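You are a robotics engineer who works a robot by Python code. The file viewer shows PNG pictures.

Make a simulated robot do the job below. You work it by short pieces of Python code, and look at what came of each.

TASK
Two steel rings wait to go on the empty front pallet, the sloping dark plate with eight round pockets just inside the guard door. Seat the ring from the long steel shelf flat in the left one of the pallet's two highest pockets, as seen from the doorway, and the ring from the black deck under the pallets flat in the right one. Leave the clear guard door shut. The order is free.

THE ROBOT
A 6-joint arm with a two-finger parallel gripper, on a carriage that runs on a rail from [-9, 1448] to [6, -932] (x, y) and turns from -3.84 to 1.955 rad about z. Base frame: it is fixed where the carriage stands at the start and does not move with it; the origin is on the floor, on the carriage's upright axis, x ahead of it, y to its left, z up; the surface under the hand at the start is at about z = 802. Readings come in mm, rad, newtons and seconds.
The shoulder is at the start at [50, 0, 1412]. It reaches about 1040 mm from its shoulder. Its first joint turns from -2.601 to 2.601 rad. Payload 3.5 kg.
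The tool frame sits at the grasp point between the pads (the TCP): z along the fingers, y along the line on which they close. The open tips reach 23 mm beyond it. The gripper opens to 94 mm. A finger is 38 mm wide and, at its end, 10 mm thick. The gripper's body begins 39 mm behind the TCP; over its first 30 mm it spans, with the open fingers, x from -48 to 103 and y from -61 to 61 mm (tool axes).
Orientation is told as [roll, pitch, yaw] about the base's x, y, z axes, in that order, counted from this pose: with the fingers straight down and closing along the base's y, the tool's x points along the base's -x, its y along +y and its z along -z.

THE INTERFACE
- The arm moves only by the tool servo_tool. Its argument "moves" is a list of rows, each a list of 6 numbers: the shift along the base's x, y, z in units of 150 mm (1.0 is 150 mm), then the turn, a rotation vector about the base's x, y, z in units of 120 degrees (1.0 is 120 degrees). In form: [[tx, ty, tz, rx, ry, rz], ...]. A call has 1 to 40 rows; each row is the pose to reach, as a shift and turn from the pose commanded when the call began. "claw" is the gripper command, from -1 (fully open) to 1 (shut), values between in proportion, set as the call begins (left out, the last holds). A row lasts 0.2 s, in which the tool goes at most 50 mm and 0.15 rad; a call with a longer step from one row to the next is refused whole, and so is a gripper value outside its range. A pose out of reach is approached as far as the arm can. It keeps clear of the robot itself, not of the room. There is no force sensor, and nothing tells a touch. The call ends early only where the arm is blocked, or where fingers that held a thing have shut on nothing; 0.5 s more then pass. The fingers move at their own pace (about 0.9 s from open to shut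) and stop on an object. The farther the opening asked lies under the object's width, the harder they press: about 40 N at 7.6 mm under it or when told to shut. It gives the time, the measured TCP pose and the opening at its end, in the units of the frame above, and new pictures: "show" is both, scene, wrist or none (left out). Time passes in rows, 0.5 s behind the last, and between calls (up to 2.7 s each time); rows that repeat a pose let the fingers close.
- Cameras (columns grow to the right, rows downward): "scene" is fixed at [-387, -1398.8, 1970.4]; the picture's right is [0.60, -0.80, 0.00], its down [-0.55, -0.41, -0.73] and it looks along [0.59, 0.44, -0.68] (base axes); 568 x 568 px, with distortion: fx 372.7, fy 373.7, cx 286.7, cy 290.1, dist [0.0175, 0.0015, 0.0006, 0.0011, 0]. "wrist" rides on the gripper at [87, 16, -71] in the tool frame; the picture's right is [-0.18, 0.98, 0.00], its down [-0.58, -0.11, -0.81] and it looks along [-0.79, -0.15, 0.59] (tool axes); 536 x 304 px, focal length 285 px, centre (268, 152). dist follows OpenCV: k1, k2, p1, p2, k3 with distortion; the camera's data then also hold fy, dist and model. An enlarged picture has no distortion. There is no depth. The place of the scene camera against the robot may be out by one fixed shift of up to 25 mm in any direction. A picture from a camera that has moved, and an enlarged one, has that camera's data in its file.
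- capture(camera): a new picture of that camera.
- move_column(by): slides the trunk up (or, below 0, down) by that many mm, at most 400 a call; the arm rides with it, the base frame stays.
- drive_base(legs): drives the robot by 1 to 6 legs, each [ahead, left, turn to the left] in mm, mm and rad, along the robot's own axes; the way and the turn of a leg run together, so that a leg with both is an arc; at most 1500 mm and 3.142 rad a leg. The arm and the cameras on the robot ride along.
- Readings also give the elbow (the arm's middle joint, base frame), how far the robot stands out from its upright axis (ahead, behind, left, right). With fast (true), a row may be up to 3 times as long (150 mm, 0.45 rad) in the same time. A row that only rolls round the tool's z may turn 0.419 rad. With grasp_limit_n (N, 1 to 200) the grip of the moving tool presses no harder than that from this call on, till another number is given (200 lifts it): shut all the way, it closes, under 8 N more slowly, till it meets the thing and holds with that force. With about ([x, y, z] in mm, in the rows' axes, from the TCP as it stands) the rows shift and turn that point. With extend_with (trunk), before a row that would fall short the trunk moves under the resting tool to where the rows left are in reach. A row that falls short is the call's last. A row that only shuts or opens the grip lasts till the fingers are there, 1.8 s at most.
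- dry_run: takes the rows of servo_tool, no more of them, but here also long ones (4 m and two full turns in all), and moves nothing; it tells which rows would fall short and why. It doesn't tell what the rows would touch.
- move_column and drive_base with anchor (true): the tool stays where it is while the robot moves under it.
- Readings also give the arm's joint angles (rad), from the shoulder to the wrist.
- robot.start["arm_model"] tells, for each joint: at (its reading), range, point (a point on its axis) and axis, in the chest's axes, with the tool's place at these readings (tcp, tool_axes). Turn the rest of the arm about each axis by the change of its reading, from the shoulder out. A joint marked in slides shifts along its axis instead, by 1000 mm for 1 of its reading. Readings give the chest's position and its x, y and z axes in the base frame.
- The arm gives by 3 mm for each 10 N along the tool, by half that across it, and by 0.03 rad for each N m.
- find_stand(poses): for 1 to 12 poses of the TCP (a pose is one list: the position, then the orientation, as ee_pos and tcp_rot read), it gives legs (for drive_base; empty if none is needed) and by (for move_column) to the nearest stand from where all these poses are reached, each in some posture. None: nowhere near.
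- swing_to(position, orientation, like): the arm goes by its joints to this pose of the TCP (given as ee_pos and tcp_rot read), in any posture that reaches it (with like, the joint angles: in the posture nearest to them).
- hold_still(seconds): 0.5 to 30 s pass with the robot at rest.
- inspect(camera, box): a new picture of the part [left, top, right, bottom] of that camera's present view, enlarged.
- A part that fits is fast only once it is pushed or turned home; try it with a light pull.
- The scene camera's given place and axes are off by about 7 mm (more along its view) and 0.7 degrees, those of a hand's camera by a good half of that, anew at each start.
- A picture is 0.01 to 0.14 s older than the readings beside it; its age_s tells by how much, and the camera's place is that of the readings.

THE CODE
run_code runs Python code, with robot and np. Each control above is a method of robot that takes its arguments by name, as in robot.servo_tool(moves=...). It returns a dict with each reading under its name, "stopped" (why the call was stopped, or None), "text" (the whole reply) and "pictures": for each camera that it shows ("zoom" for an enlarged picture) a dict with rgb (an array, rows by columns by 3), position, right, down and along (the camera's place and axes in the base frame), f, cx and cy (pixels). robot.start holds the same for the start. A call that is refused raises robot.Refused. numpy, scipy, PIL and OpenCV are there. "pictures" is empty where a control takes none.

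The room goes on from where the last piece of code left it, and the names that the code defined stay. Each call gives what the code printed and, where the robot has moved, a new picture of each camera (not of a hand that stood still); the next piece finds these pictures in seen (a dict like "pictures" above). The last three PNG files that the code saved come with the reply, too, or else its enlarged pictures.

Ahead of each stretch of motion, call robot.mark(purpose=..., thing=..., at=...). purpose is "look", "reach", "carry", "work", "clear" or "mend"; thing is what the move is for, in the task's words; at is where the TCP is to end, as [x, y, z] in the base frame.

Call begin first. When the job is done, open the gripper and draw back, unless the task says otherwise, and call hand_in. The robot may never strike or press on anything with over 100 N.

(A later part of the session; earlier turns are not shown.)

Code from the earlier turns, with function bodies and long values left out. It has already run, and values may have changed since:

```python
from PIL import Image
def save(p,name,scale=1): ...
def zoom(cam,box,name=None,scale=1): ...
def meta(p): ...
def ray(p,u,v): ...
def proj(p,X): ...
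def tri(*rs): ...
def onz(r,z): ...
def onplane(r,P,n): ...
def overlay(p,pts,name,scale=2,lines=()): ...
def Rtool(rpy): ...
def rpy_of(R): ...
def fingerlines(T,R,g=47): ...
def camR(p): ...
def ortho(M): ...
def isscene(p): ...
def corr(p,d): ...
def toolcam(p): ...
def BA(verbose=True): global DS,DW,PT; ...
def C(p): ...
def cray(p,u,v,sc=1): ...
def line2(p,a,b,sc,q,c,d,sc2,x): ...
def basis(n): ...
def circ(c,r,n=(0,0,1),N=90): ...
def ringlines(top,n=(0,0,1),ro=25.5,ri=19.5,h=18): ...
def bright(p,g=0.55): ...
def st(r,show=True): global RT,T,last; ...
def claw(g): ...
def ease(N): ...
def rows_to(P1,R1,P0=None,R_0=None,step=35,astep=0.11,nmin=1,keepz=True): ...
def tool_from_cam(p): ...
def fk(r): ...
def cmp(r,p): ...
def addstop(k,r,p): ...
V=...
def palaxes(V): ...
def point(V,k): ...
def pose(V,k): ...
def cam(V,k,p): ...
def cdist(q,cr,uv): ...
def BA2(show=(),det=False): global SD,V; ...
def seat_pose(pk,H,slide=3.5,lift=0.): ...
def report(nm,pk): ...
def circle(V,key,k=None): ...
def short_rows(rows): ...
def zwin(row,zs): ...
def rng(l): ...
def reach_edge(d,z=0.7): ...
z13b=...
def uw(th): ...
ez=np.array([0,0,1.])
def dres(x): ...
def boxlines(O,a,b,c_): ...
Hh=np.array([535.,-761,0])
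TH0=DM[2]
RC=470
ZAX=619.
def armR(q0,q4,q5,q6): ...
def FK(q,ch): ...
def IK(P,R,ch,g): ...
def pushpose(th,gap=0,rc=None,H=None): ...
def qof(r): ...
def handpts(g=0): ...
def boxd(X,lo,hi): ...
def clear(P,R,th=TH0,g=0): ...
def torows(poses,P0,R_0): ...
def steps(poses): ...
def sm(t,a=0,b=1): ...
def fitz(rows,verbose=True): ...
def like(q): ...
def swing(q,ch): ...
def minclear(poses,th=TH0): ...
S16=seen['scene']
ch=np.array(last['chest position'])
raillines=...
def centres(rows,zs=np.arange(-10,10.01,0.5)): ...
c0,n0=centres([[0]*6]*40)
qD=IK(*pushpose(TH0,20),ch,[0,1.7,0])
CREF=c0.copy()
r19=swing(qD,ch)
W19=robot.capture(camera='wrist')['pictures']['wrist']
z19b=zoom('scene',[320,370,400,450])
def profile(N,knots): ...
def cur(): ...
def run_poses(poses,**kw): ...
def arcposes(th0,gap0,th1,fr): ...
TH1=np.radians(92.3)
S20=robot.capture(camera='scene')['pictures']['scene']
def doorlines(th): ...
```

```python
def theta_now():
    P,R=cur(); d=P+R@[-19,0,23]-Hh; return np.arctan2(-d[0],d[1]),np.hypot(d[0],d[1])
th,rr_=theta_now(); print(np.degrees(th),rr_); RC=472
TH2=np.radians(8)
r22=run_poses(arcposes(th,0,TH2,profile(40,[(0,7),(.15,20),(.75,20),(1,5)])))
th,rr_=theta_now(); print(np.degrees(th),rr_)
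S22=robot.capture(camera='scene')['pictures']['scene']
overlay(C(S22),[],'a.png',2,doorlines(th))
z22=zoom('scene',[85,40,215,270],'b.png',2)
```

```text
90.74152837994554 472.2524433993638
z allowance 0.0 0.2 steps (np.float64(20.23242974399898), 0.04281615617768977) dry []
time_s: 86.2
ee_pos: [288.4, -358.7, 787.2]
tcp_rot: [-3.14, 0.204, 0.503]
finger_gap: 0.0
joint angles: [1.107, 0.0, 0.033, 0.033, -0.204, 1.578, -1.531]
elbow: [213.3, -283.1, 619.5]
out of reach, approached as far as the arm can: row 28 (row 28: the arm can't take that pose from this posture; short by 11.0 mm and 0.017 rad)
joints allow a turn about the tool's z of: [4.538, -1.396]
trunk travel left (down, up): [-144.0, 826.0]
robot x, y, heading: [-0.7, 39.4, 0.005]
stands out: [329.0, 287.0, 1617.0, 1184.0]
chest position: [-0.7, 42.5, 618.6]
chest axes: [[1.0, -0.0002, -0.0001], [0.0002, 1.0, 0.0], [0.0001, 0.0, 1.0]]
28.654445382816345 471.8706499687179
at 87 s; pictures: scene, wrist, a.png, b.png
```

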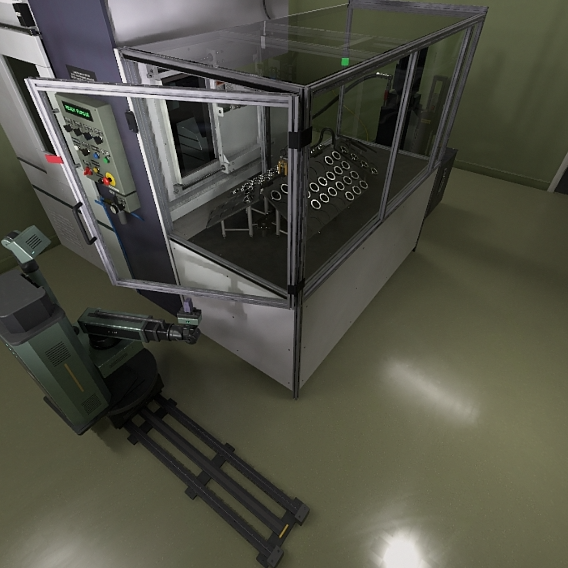

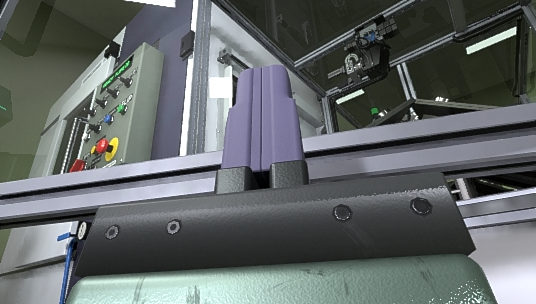

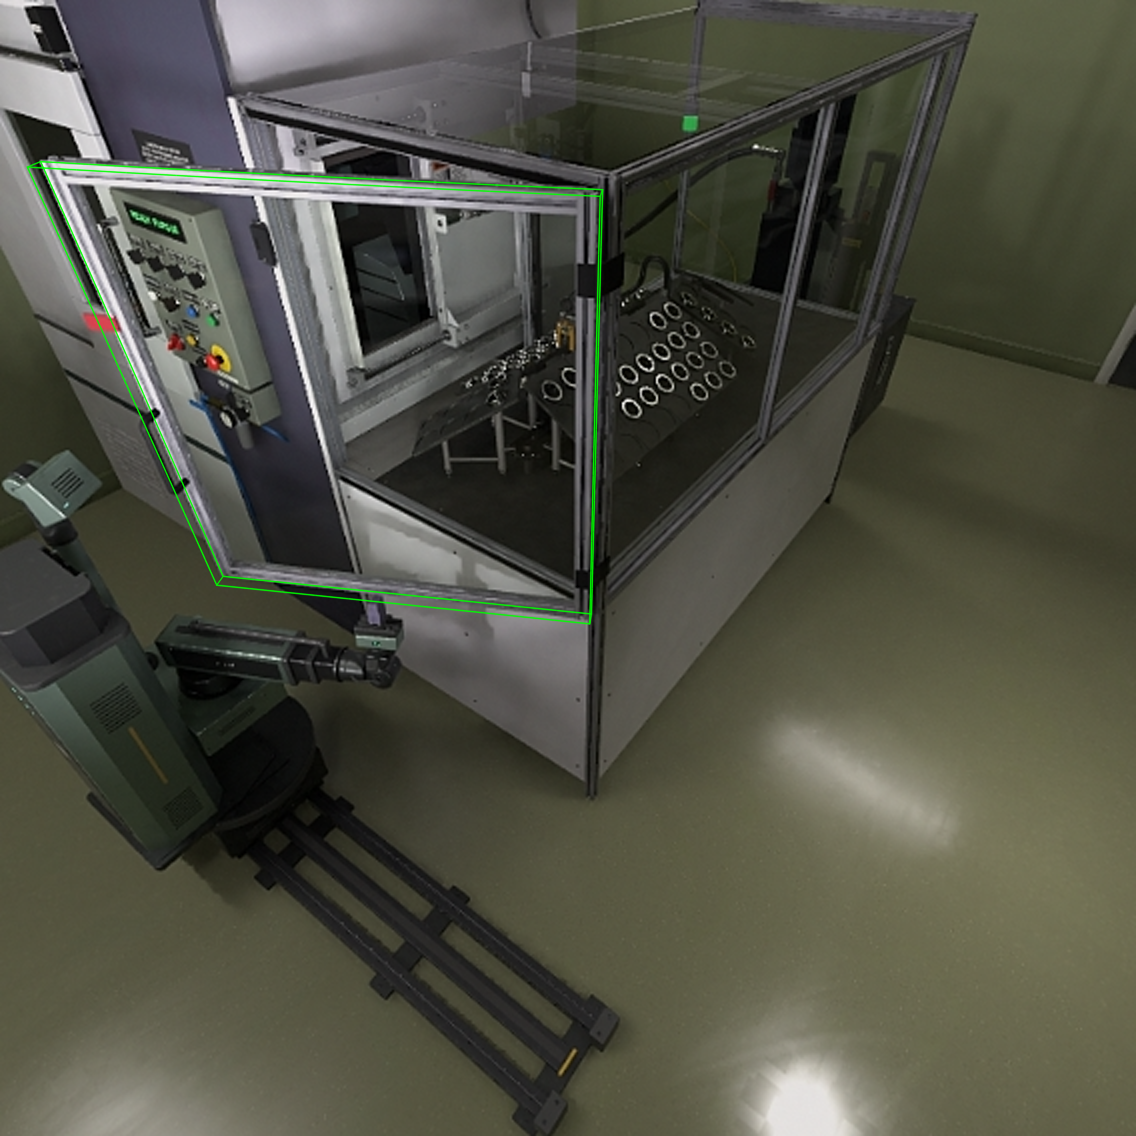

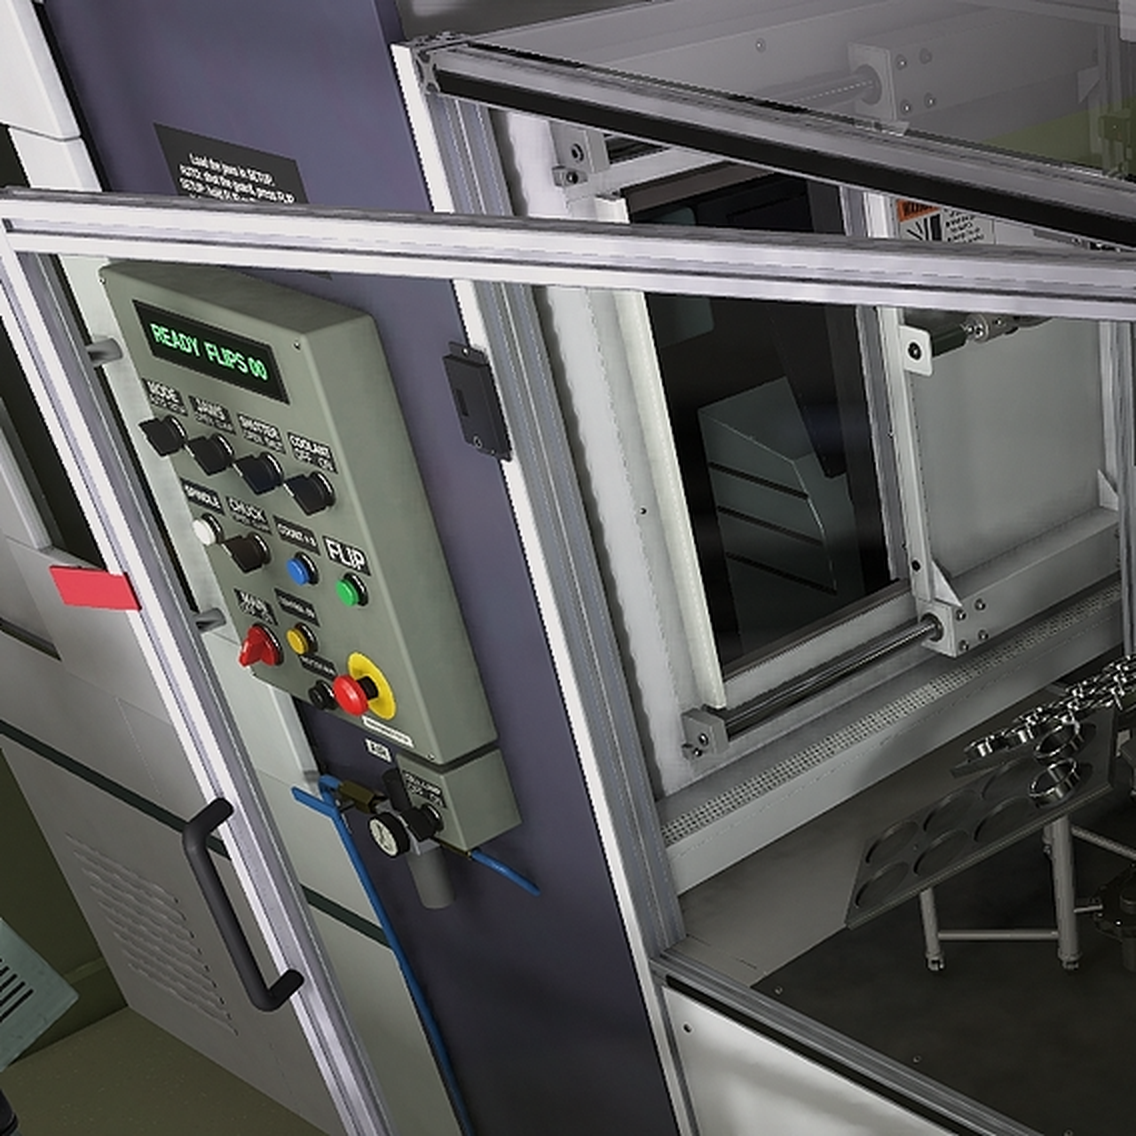

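```python
r23=run_poses(arcposes(th,0,0.0,profile(27,[(0,5),(.25,13),(.6,13),(1,2)])))
th,rr_=theta_now(); print(np.degrees(th),rr_)
z23=zoom('scene',[100,40,190,145],'a.png',2)
z23b=zoom('scene',[155,220,245,310],'b.png',2)
z23c=zoom('wrist',[0,0,260,230],'c.png',3)
```

```text
z allowance 1.2 2.5 steps (np.float64(11.90755785296099), 0.02519768547885597) dry []
time_s: 92.2
ee_pos: [511.3, -289.3, 786.2]
tcp_rot: [3.141, 0.21, -0.002]
finger_gap: 0.0
joint angles: [0.663, 0.0, 0.07, 0.07, -0.131, 1.405, -2.47]
elbow: [398.3, -227.5, 616.7]
joints allow a turn about the tool's z of: [5.411, -0.524]
trunk travel left (down, up): [-144.0, 826.0]
robot x, y, heading: [-0.7, 39.4, 0.005]
stands out: [549.0, 287.0, 1617.0, 1184.0]
chest position: [-0.7, 42.4, 618.6]
chest axes: [[1.0, -0.0002, 0.0], [0.0002, 1.0, 0.0], [0.0, 0.0, 1.0]]
0.07060226119572902 471.30485612696793
at 92 s; pictures: scene, wrist, a.png, b.png, c.png
```

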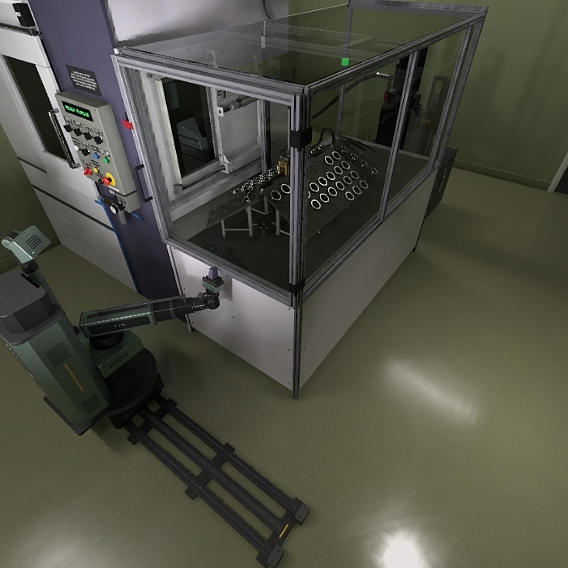

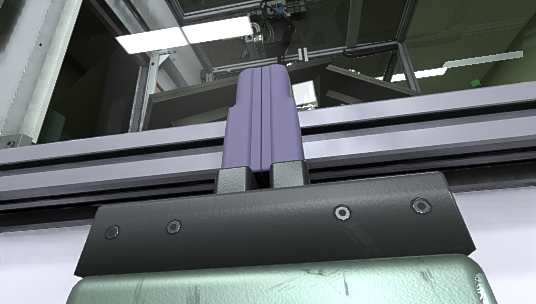

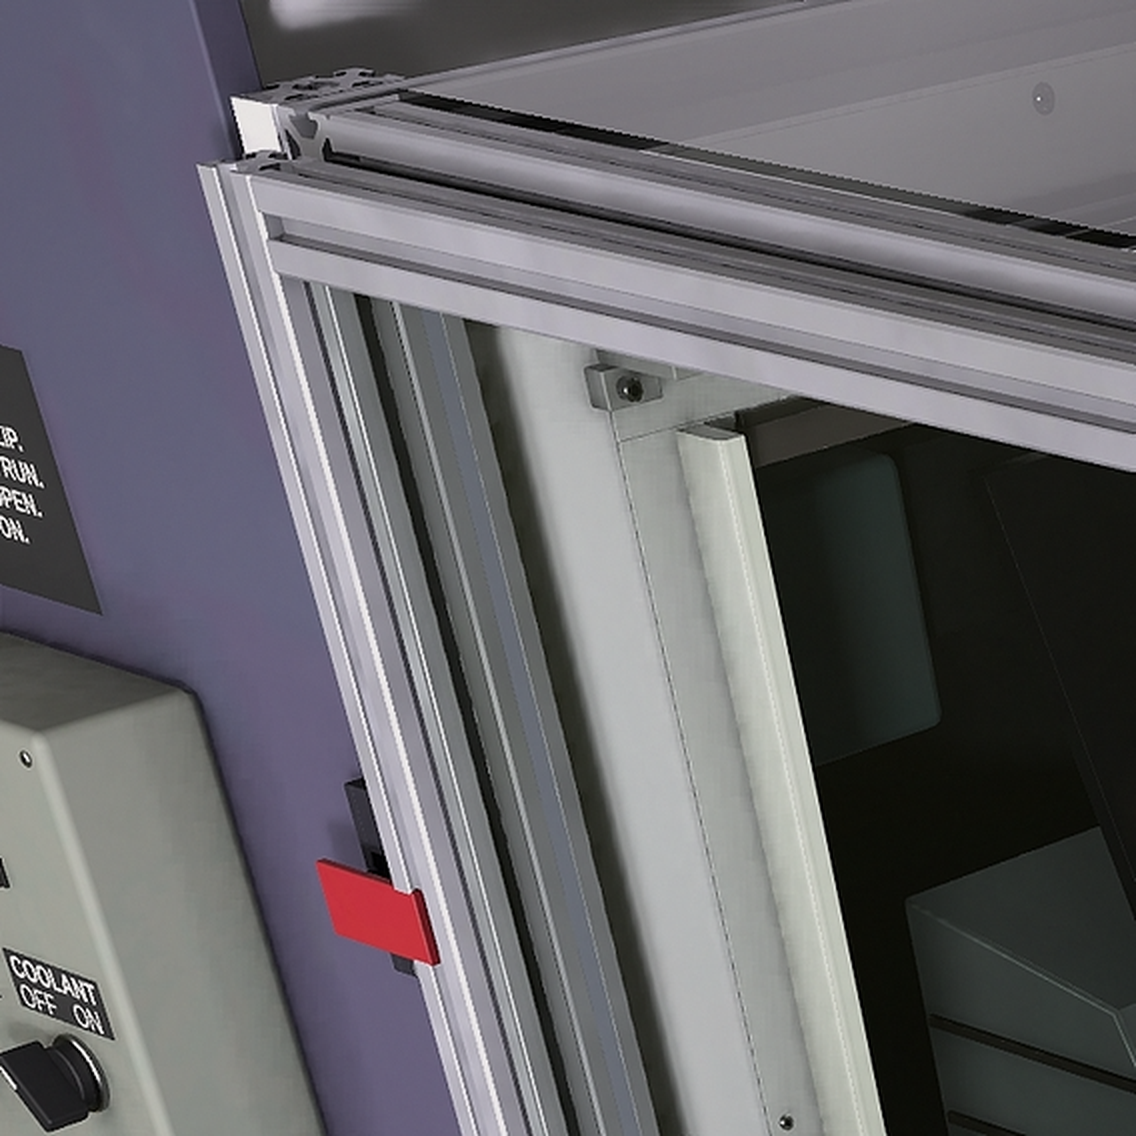

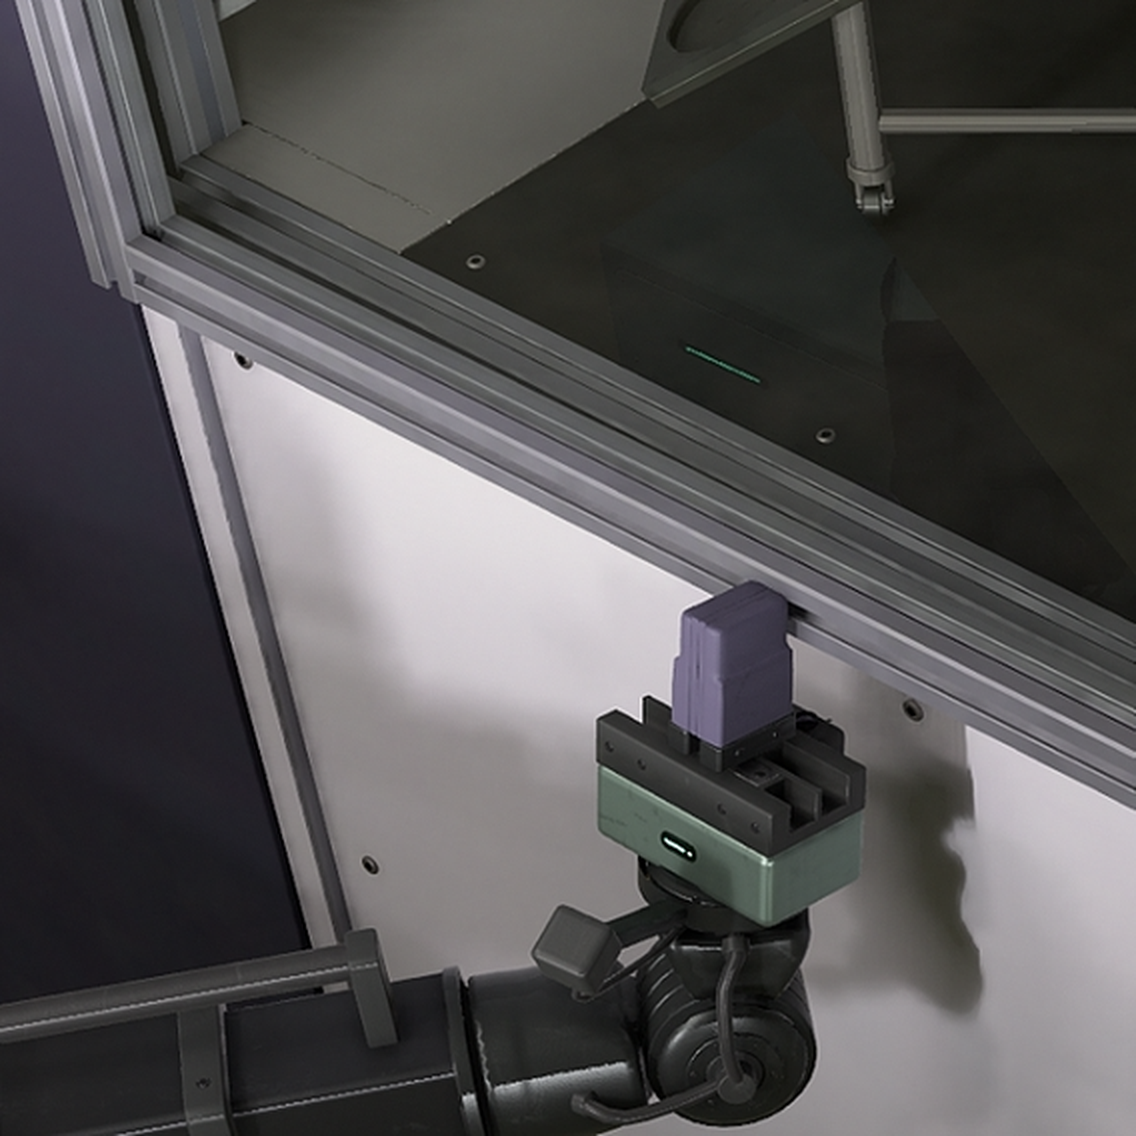

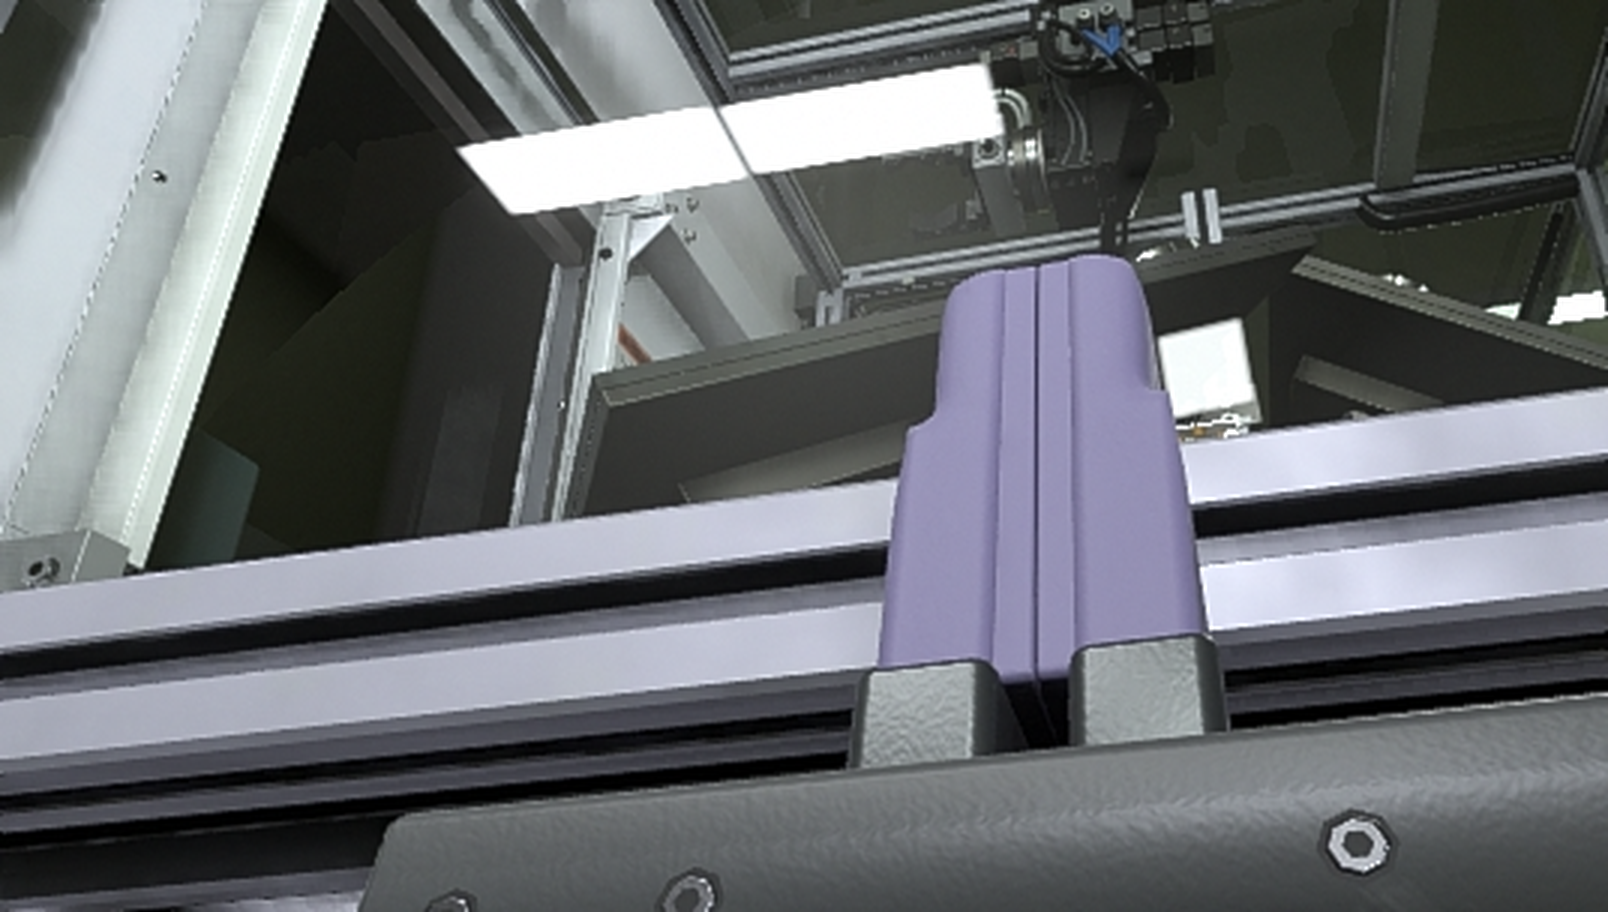

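```python
z24=zoom('scene',[108,40,138,70]); overlay(bright(z24,0.8),[],'a.png',2)
z24b=zoom('scene',[283,75,315,107]); overlay(bright(z24b,0.8),[],'b.png',2)
z24c=zoom('scene',[115,106,145,136]); overlay(bright(z24c,0.6),[],'c.png',2)
print('free top outer',onz(cray(z23,198,166,2),1635.5),'along rail',onz(cray(z23,1136,372,2),1635.5))
print('free bottom outer',onz(cray(z23b,93,281,2),783.5),onz(cray(z23b,1136,810,2),783.5))
print('sill inner edge',onz(cray(z23b,197,155,2),803),onz(cray(z23b,1136,623,2),803))
```

```text
free top outer [ 524.792   96.548 1635.5  ] along rail [ 532.02  -357.269 1635.5  ]
free bottom outer [526.201 102.241 783.5  ] [ 539.721 -469.788  783.5  ]
sill inner edge [597.877 114.301 803.   ] [ 604.111 -414.923  803.   ]
at 92 s; pictures: a.png, b.png, c.png
```

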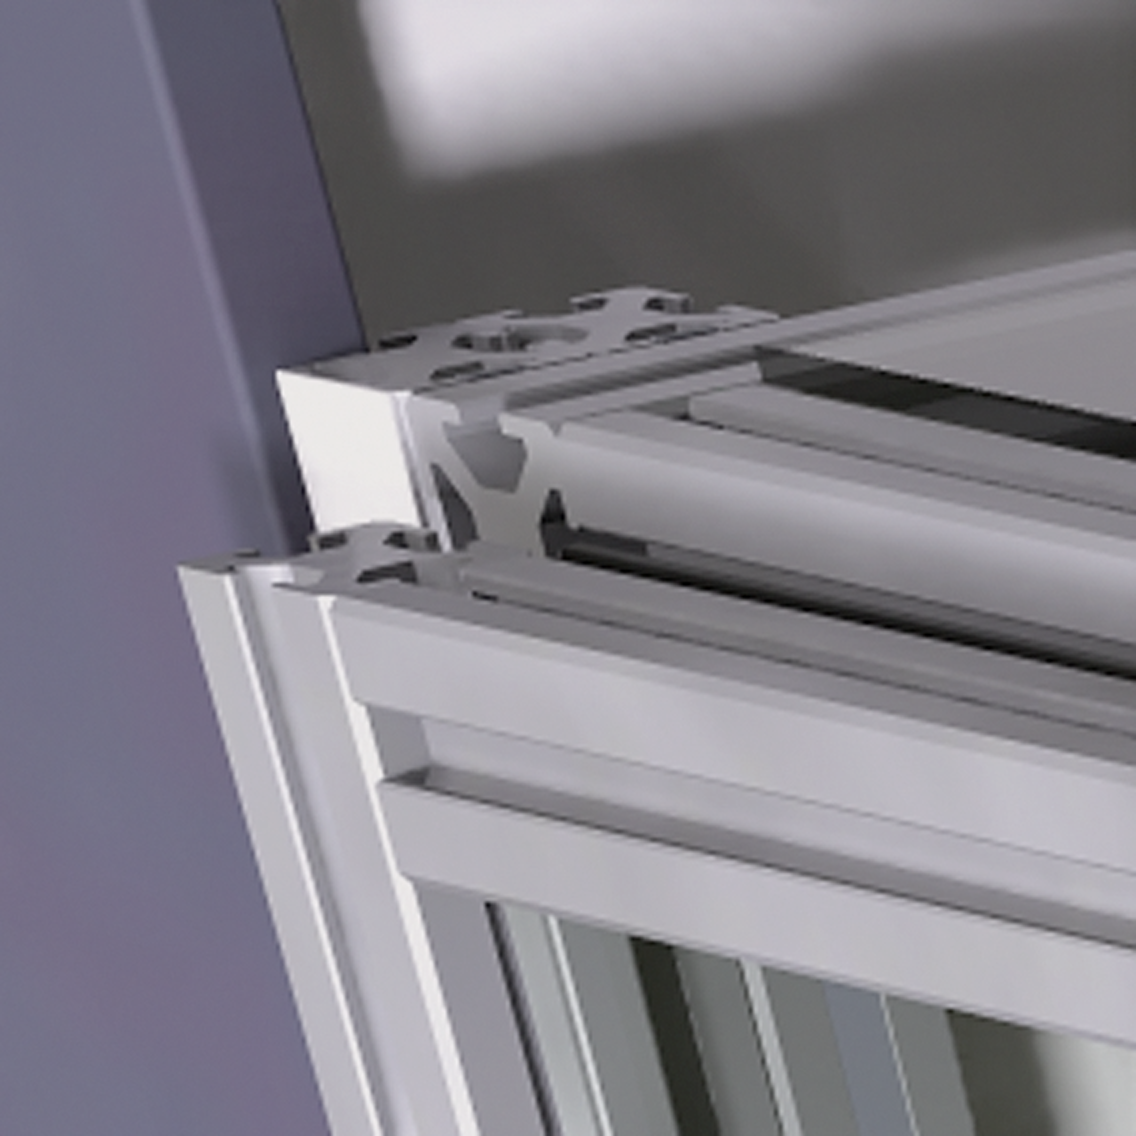

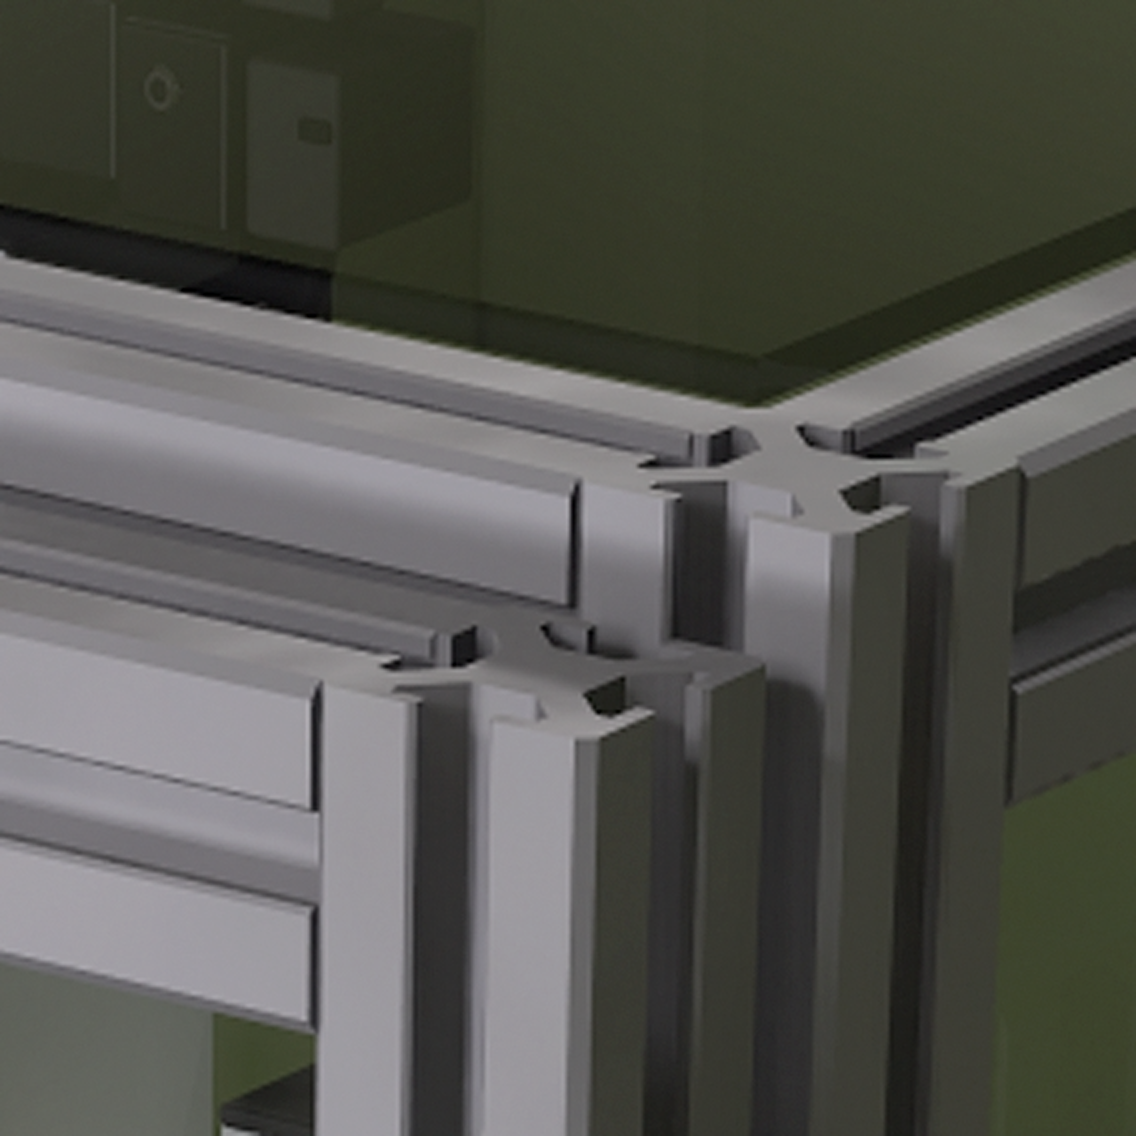

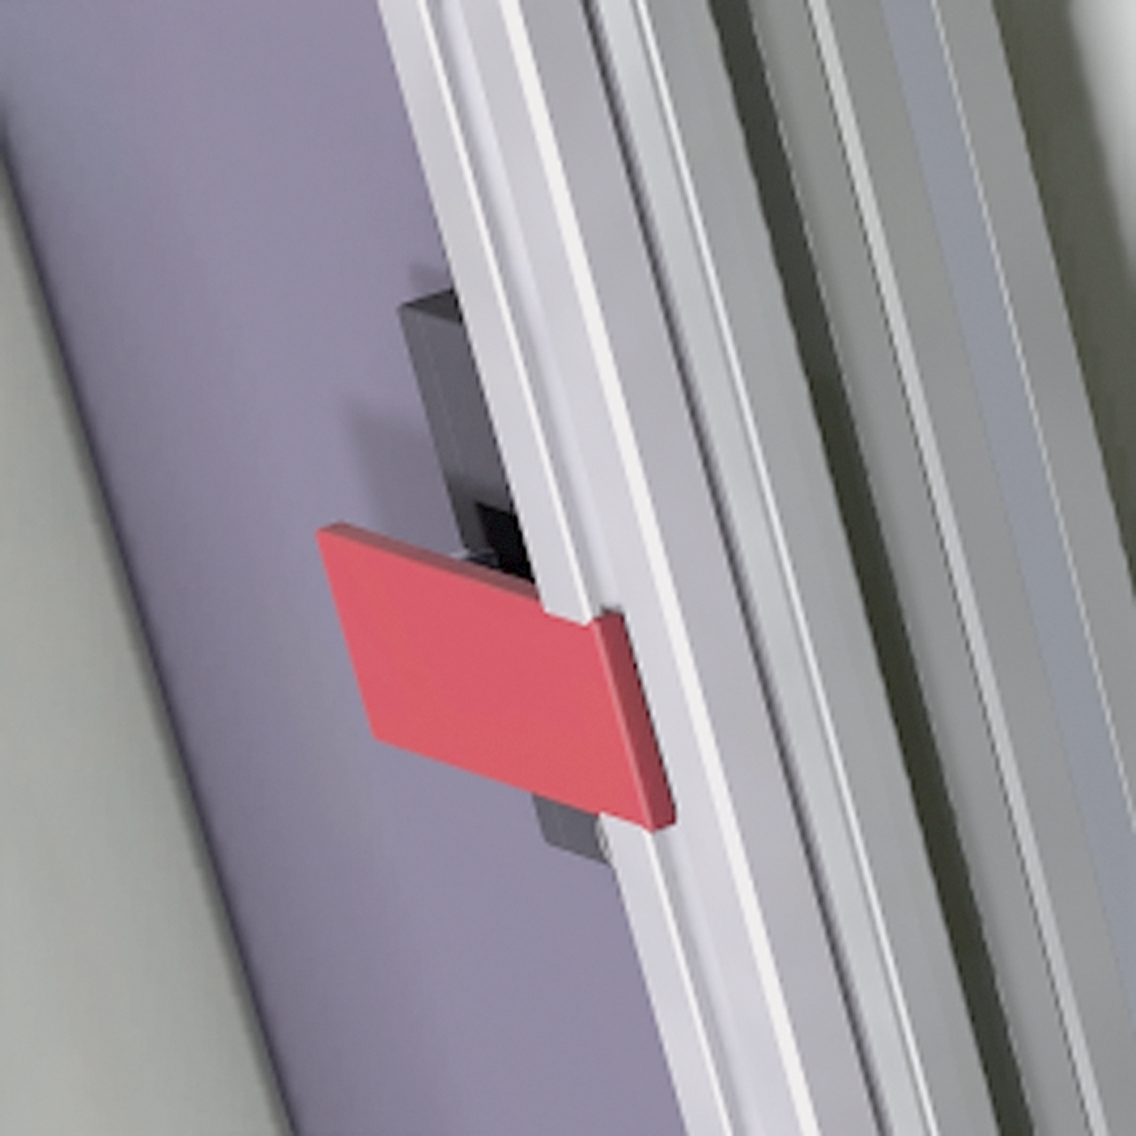

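```python
def ang(a,b): d=a-b; return np.arctan2(-d[0],d[1])
fa=onz(cray(z24,403,394,2),1646.4); fb=onz(cray(z24b,840,537,2),1646.4)
for zt in (1632.5,1634,1635.5):
    da=onz(cray(z24,176,568,2),zt); db=onz(cray(z24b,586,743,2),zt); print(zt,fa,fb,da,db,np.degrees(ang(fa,fb)),np.degrees(ang(da,db)))
left=(ang(da,db)-ang(fa,fb))*RC; print('left at the fingers',left)
d=left+2.0
if 3<d<10:
    P0,R_0=cur()
    r24=run_poses([(P0+[d*f,0,0],R_0) for f in (0.2,0.42,0.64,0.84,1.0)])
    print(theta_now(),cur()[0]-P0)
    z25=zoom('scene',[108,40,138,70]); overlay(bright(z25,0.8),[],'a.png',2)
    z25c=zoom('scene',[115,106,145,136]); overlay(bright(z25c,0.6),[],'c.png',2)
```

```text
1632.5 [ 565.615  105.643 1646.4  ] [ 575.821 -757.777 1646.4  ] [ 533.587  112.064 1632.5  ] [ 553.555 -746.24  1632.5  ] 0.6772410601274855 1.3327211083626382
1634 [ 565.615  105.643 1646.4  ] [ 575.821 -757.777 1646.4  ] [ 529.321  105.018 1634.   ] [ 549.196 -749.283 1634.   ] 0.6772410601274855 1.3327211083626282
1635.5 [ 565.615  105.643 1646.4  ] [ 575.821 -757.777 1646.4  ] [ 525.054   97.971 1635.5  ] [ 544.836 -752.326 1635.5  ] 0.6772410601274855 1.3327211083626336
left at the fingers 5.399814530777922
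z allowance 0.5 0.6 steps (np.float64(1.627959196771144), 0.0) dry []
time_s: 93.4
ee_pos: [516.7, -289.8, 786.1]
tcp_rot: [3.14, 0.209, 0.0]
finger_gap: 0.0
joint angles: [0.654, 0.0, 0.072, 0.072, -0.131, 1.405, -2.477]
elbow: [402.7, -226.9, 618.2]
joints allow a turn about the tool's z of: [5.411, -0.524]
trunk travel left (down, up): [-144.0, 826.0]
robot x, y, heading: [-0.8, 39.5, 0.005]
stands out: [554.0, 287.0, 1617.0, 1185.0]
chest position: [-0.8, 42.4, 618.5]
chest axes: [[1.0, -0.0003, 0.0002], [0.0003, 1.0, 0.0001], [-0.0002, -0.0001, 1.0]]
(np.float64(-0.010801863076247207), np.float64(471.98556037631096)) [5.69  0.582 0.021]
at 93 s; pictures: scene, wrist, a.png, c.png
```

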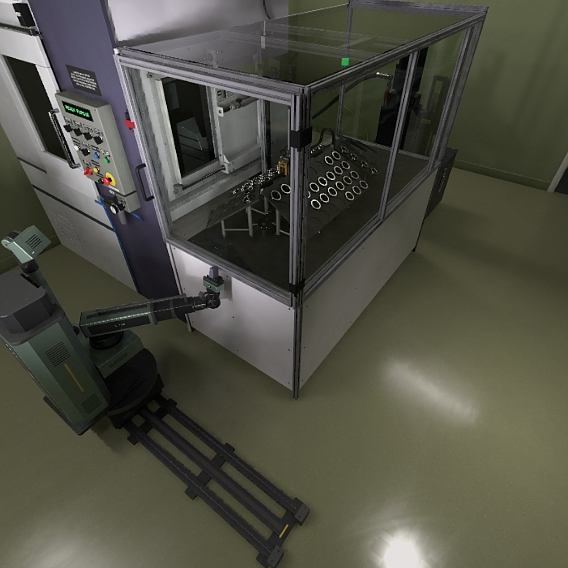

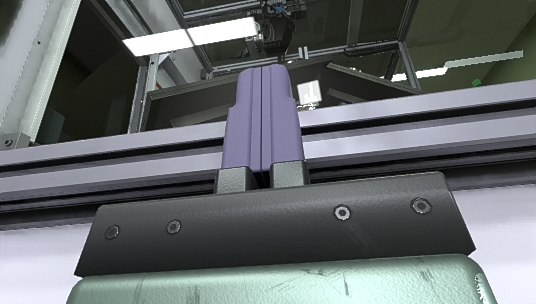

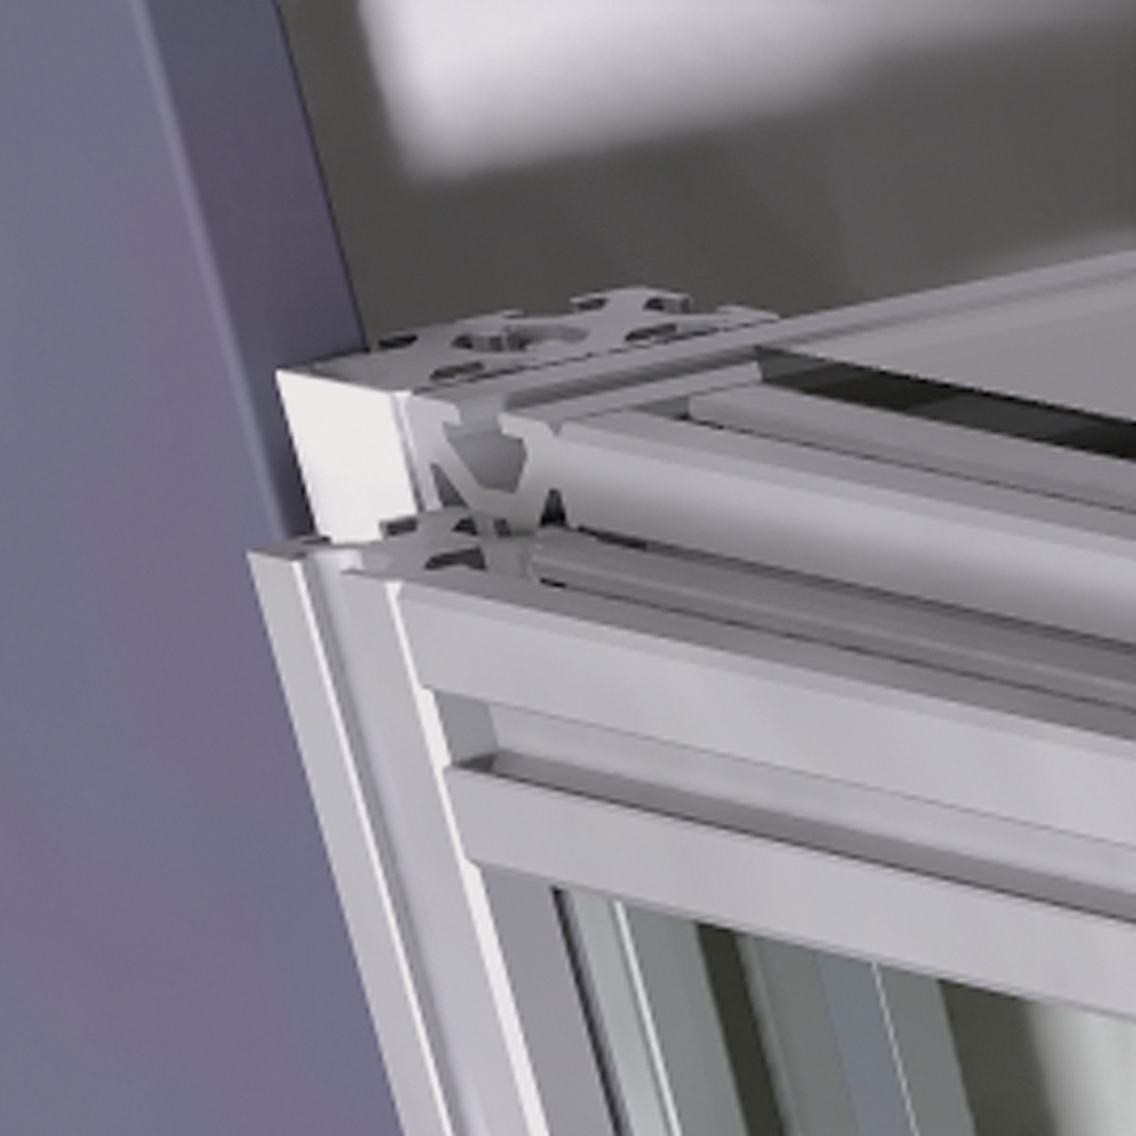

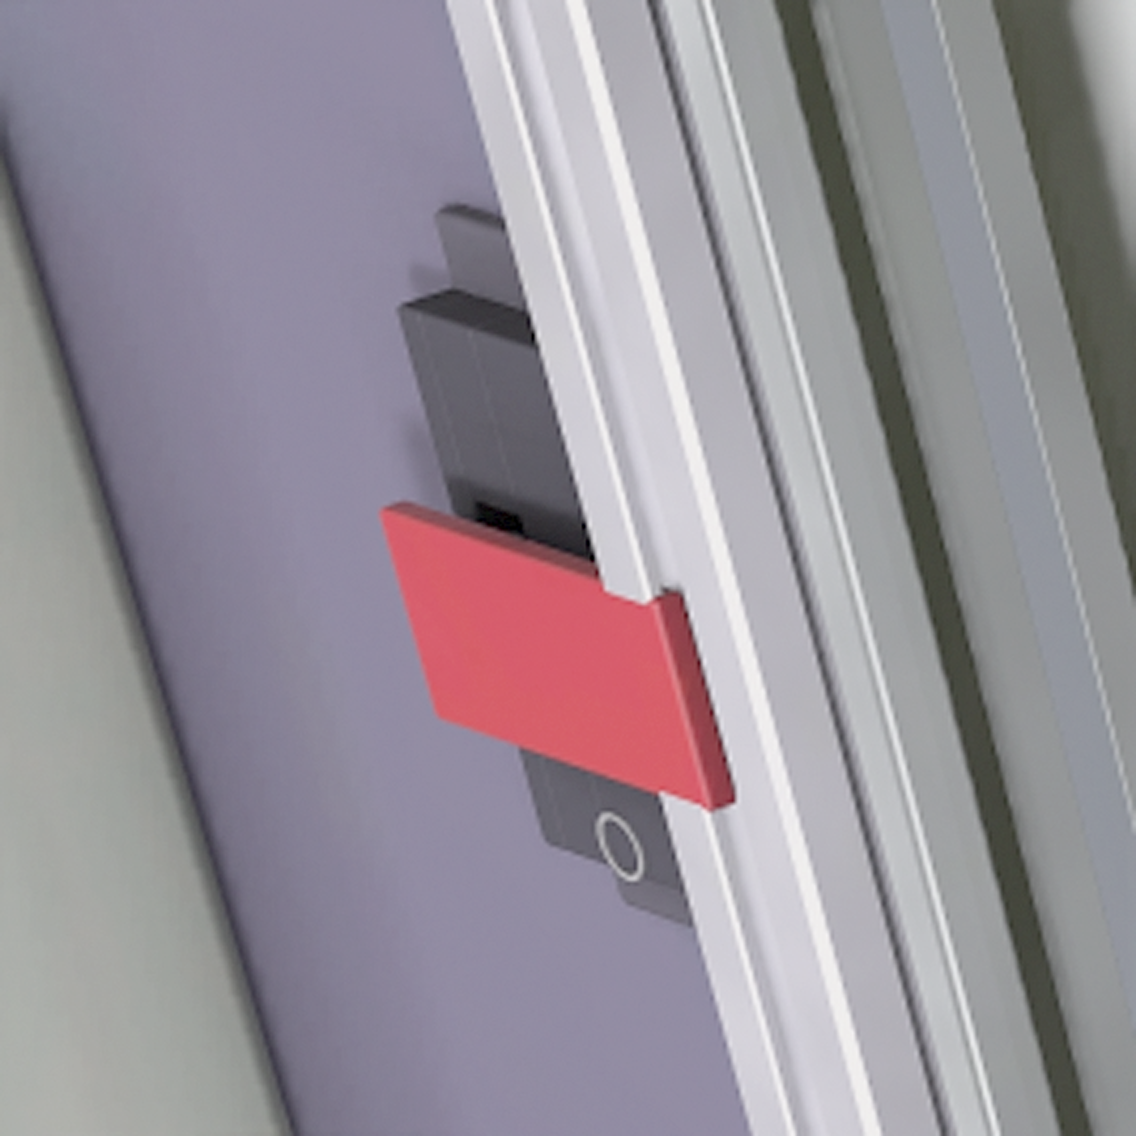

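```python
print('door to frame, deg',np.degrees(ang(onz(cray(z25,246,553,2),1635.5),db)-ang(fa,fb)))
P0,R_0=cur()
robot.mark(purpose='clear',thing='clear guard door, now shut',at=(P0+[-135,0,0]).round().tolist())
r25=run_poses([(P0+[-135*f,0,0],R_0) for f in profile(13,[(0,7),(.3,12),(.7,12),(1,6)])],claw=-1)
z26=zoom('scene',[108,40,138,70]); z26c=zoom('scene',[115,106,145,136]); z26r=zoom('scene',[235,180,265,210]); z26p=zoom('scene',[40,85,170,225])
Image.fromarray(np.vstack([np.hstack([bright(z26,0.8)['rgb'],bright(z26c,0.6)['rgb']]),np.hstack([bright(z13b,0.6)['rgb'],bright(z26r,0.6)['rgb']])])).save('a.png')
save(z26p,'b.png',2)
z26o=zoom('scene',[160,120,390,290],'c.png',2)
```

```text
door to frame, deg -0.0005883271945302921
z allowance 0.3 0.2 steps (np.float64(12.429667519181635), 0.0) dry []
time_s: 96.4
ee_pos: [383.5, -290.4, 787.3]
tcp_rot: [3.139, 0.215, 0.001]
finger_gap: 93.7
joint angles: [0.84, 0.0, 0.023, 0.023, -0.161, 1.431, -2.288]
elbow: [279.0, -215.3, 620.0]
joints allow a turn about the tool's z of: [5.236, -0.698]
trunk travel left (down, up): [-144.0, 826.0]
robot x, y, heading: [-0.7, 39.4, 0.005]
stands out: [421.0, 287.0, 1617.0, 1184.0]
chest position: [-0.7, 42.4, 618.6]
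chest axes: [[1.0, -0.0002, 0.0], [0.0002, 1.0, 0.0], [0.0, 0.0, 1.0]]
at 96 s; pictures: scene, wrist, a.png, b.png, c.png
```

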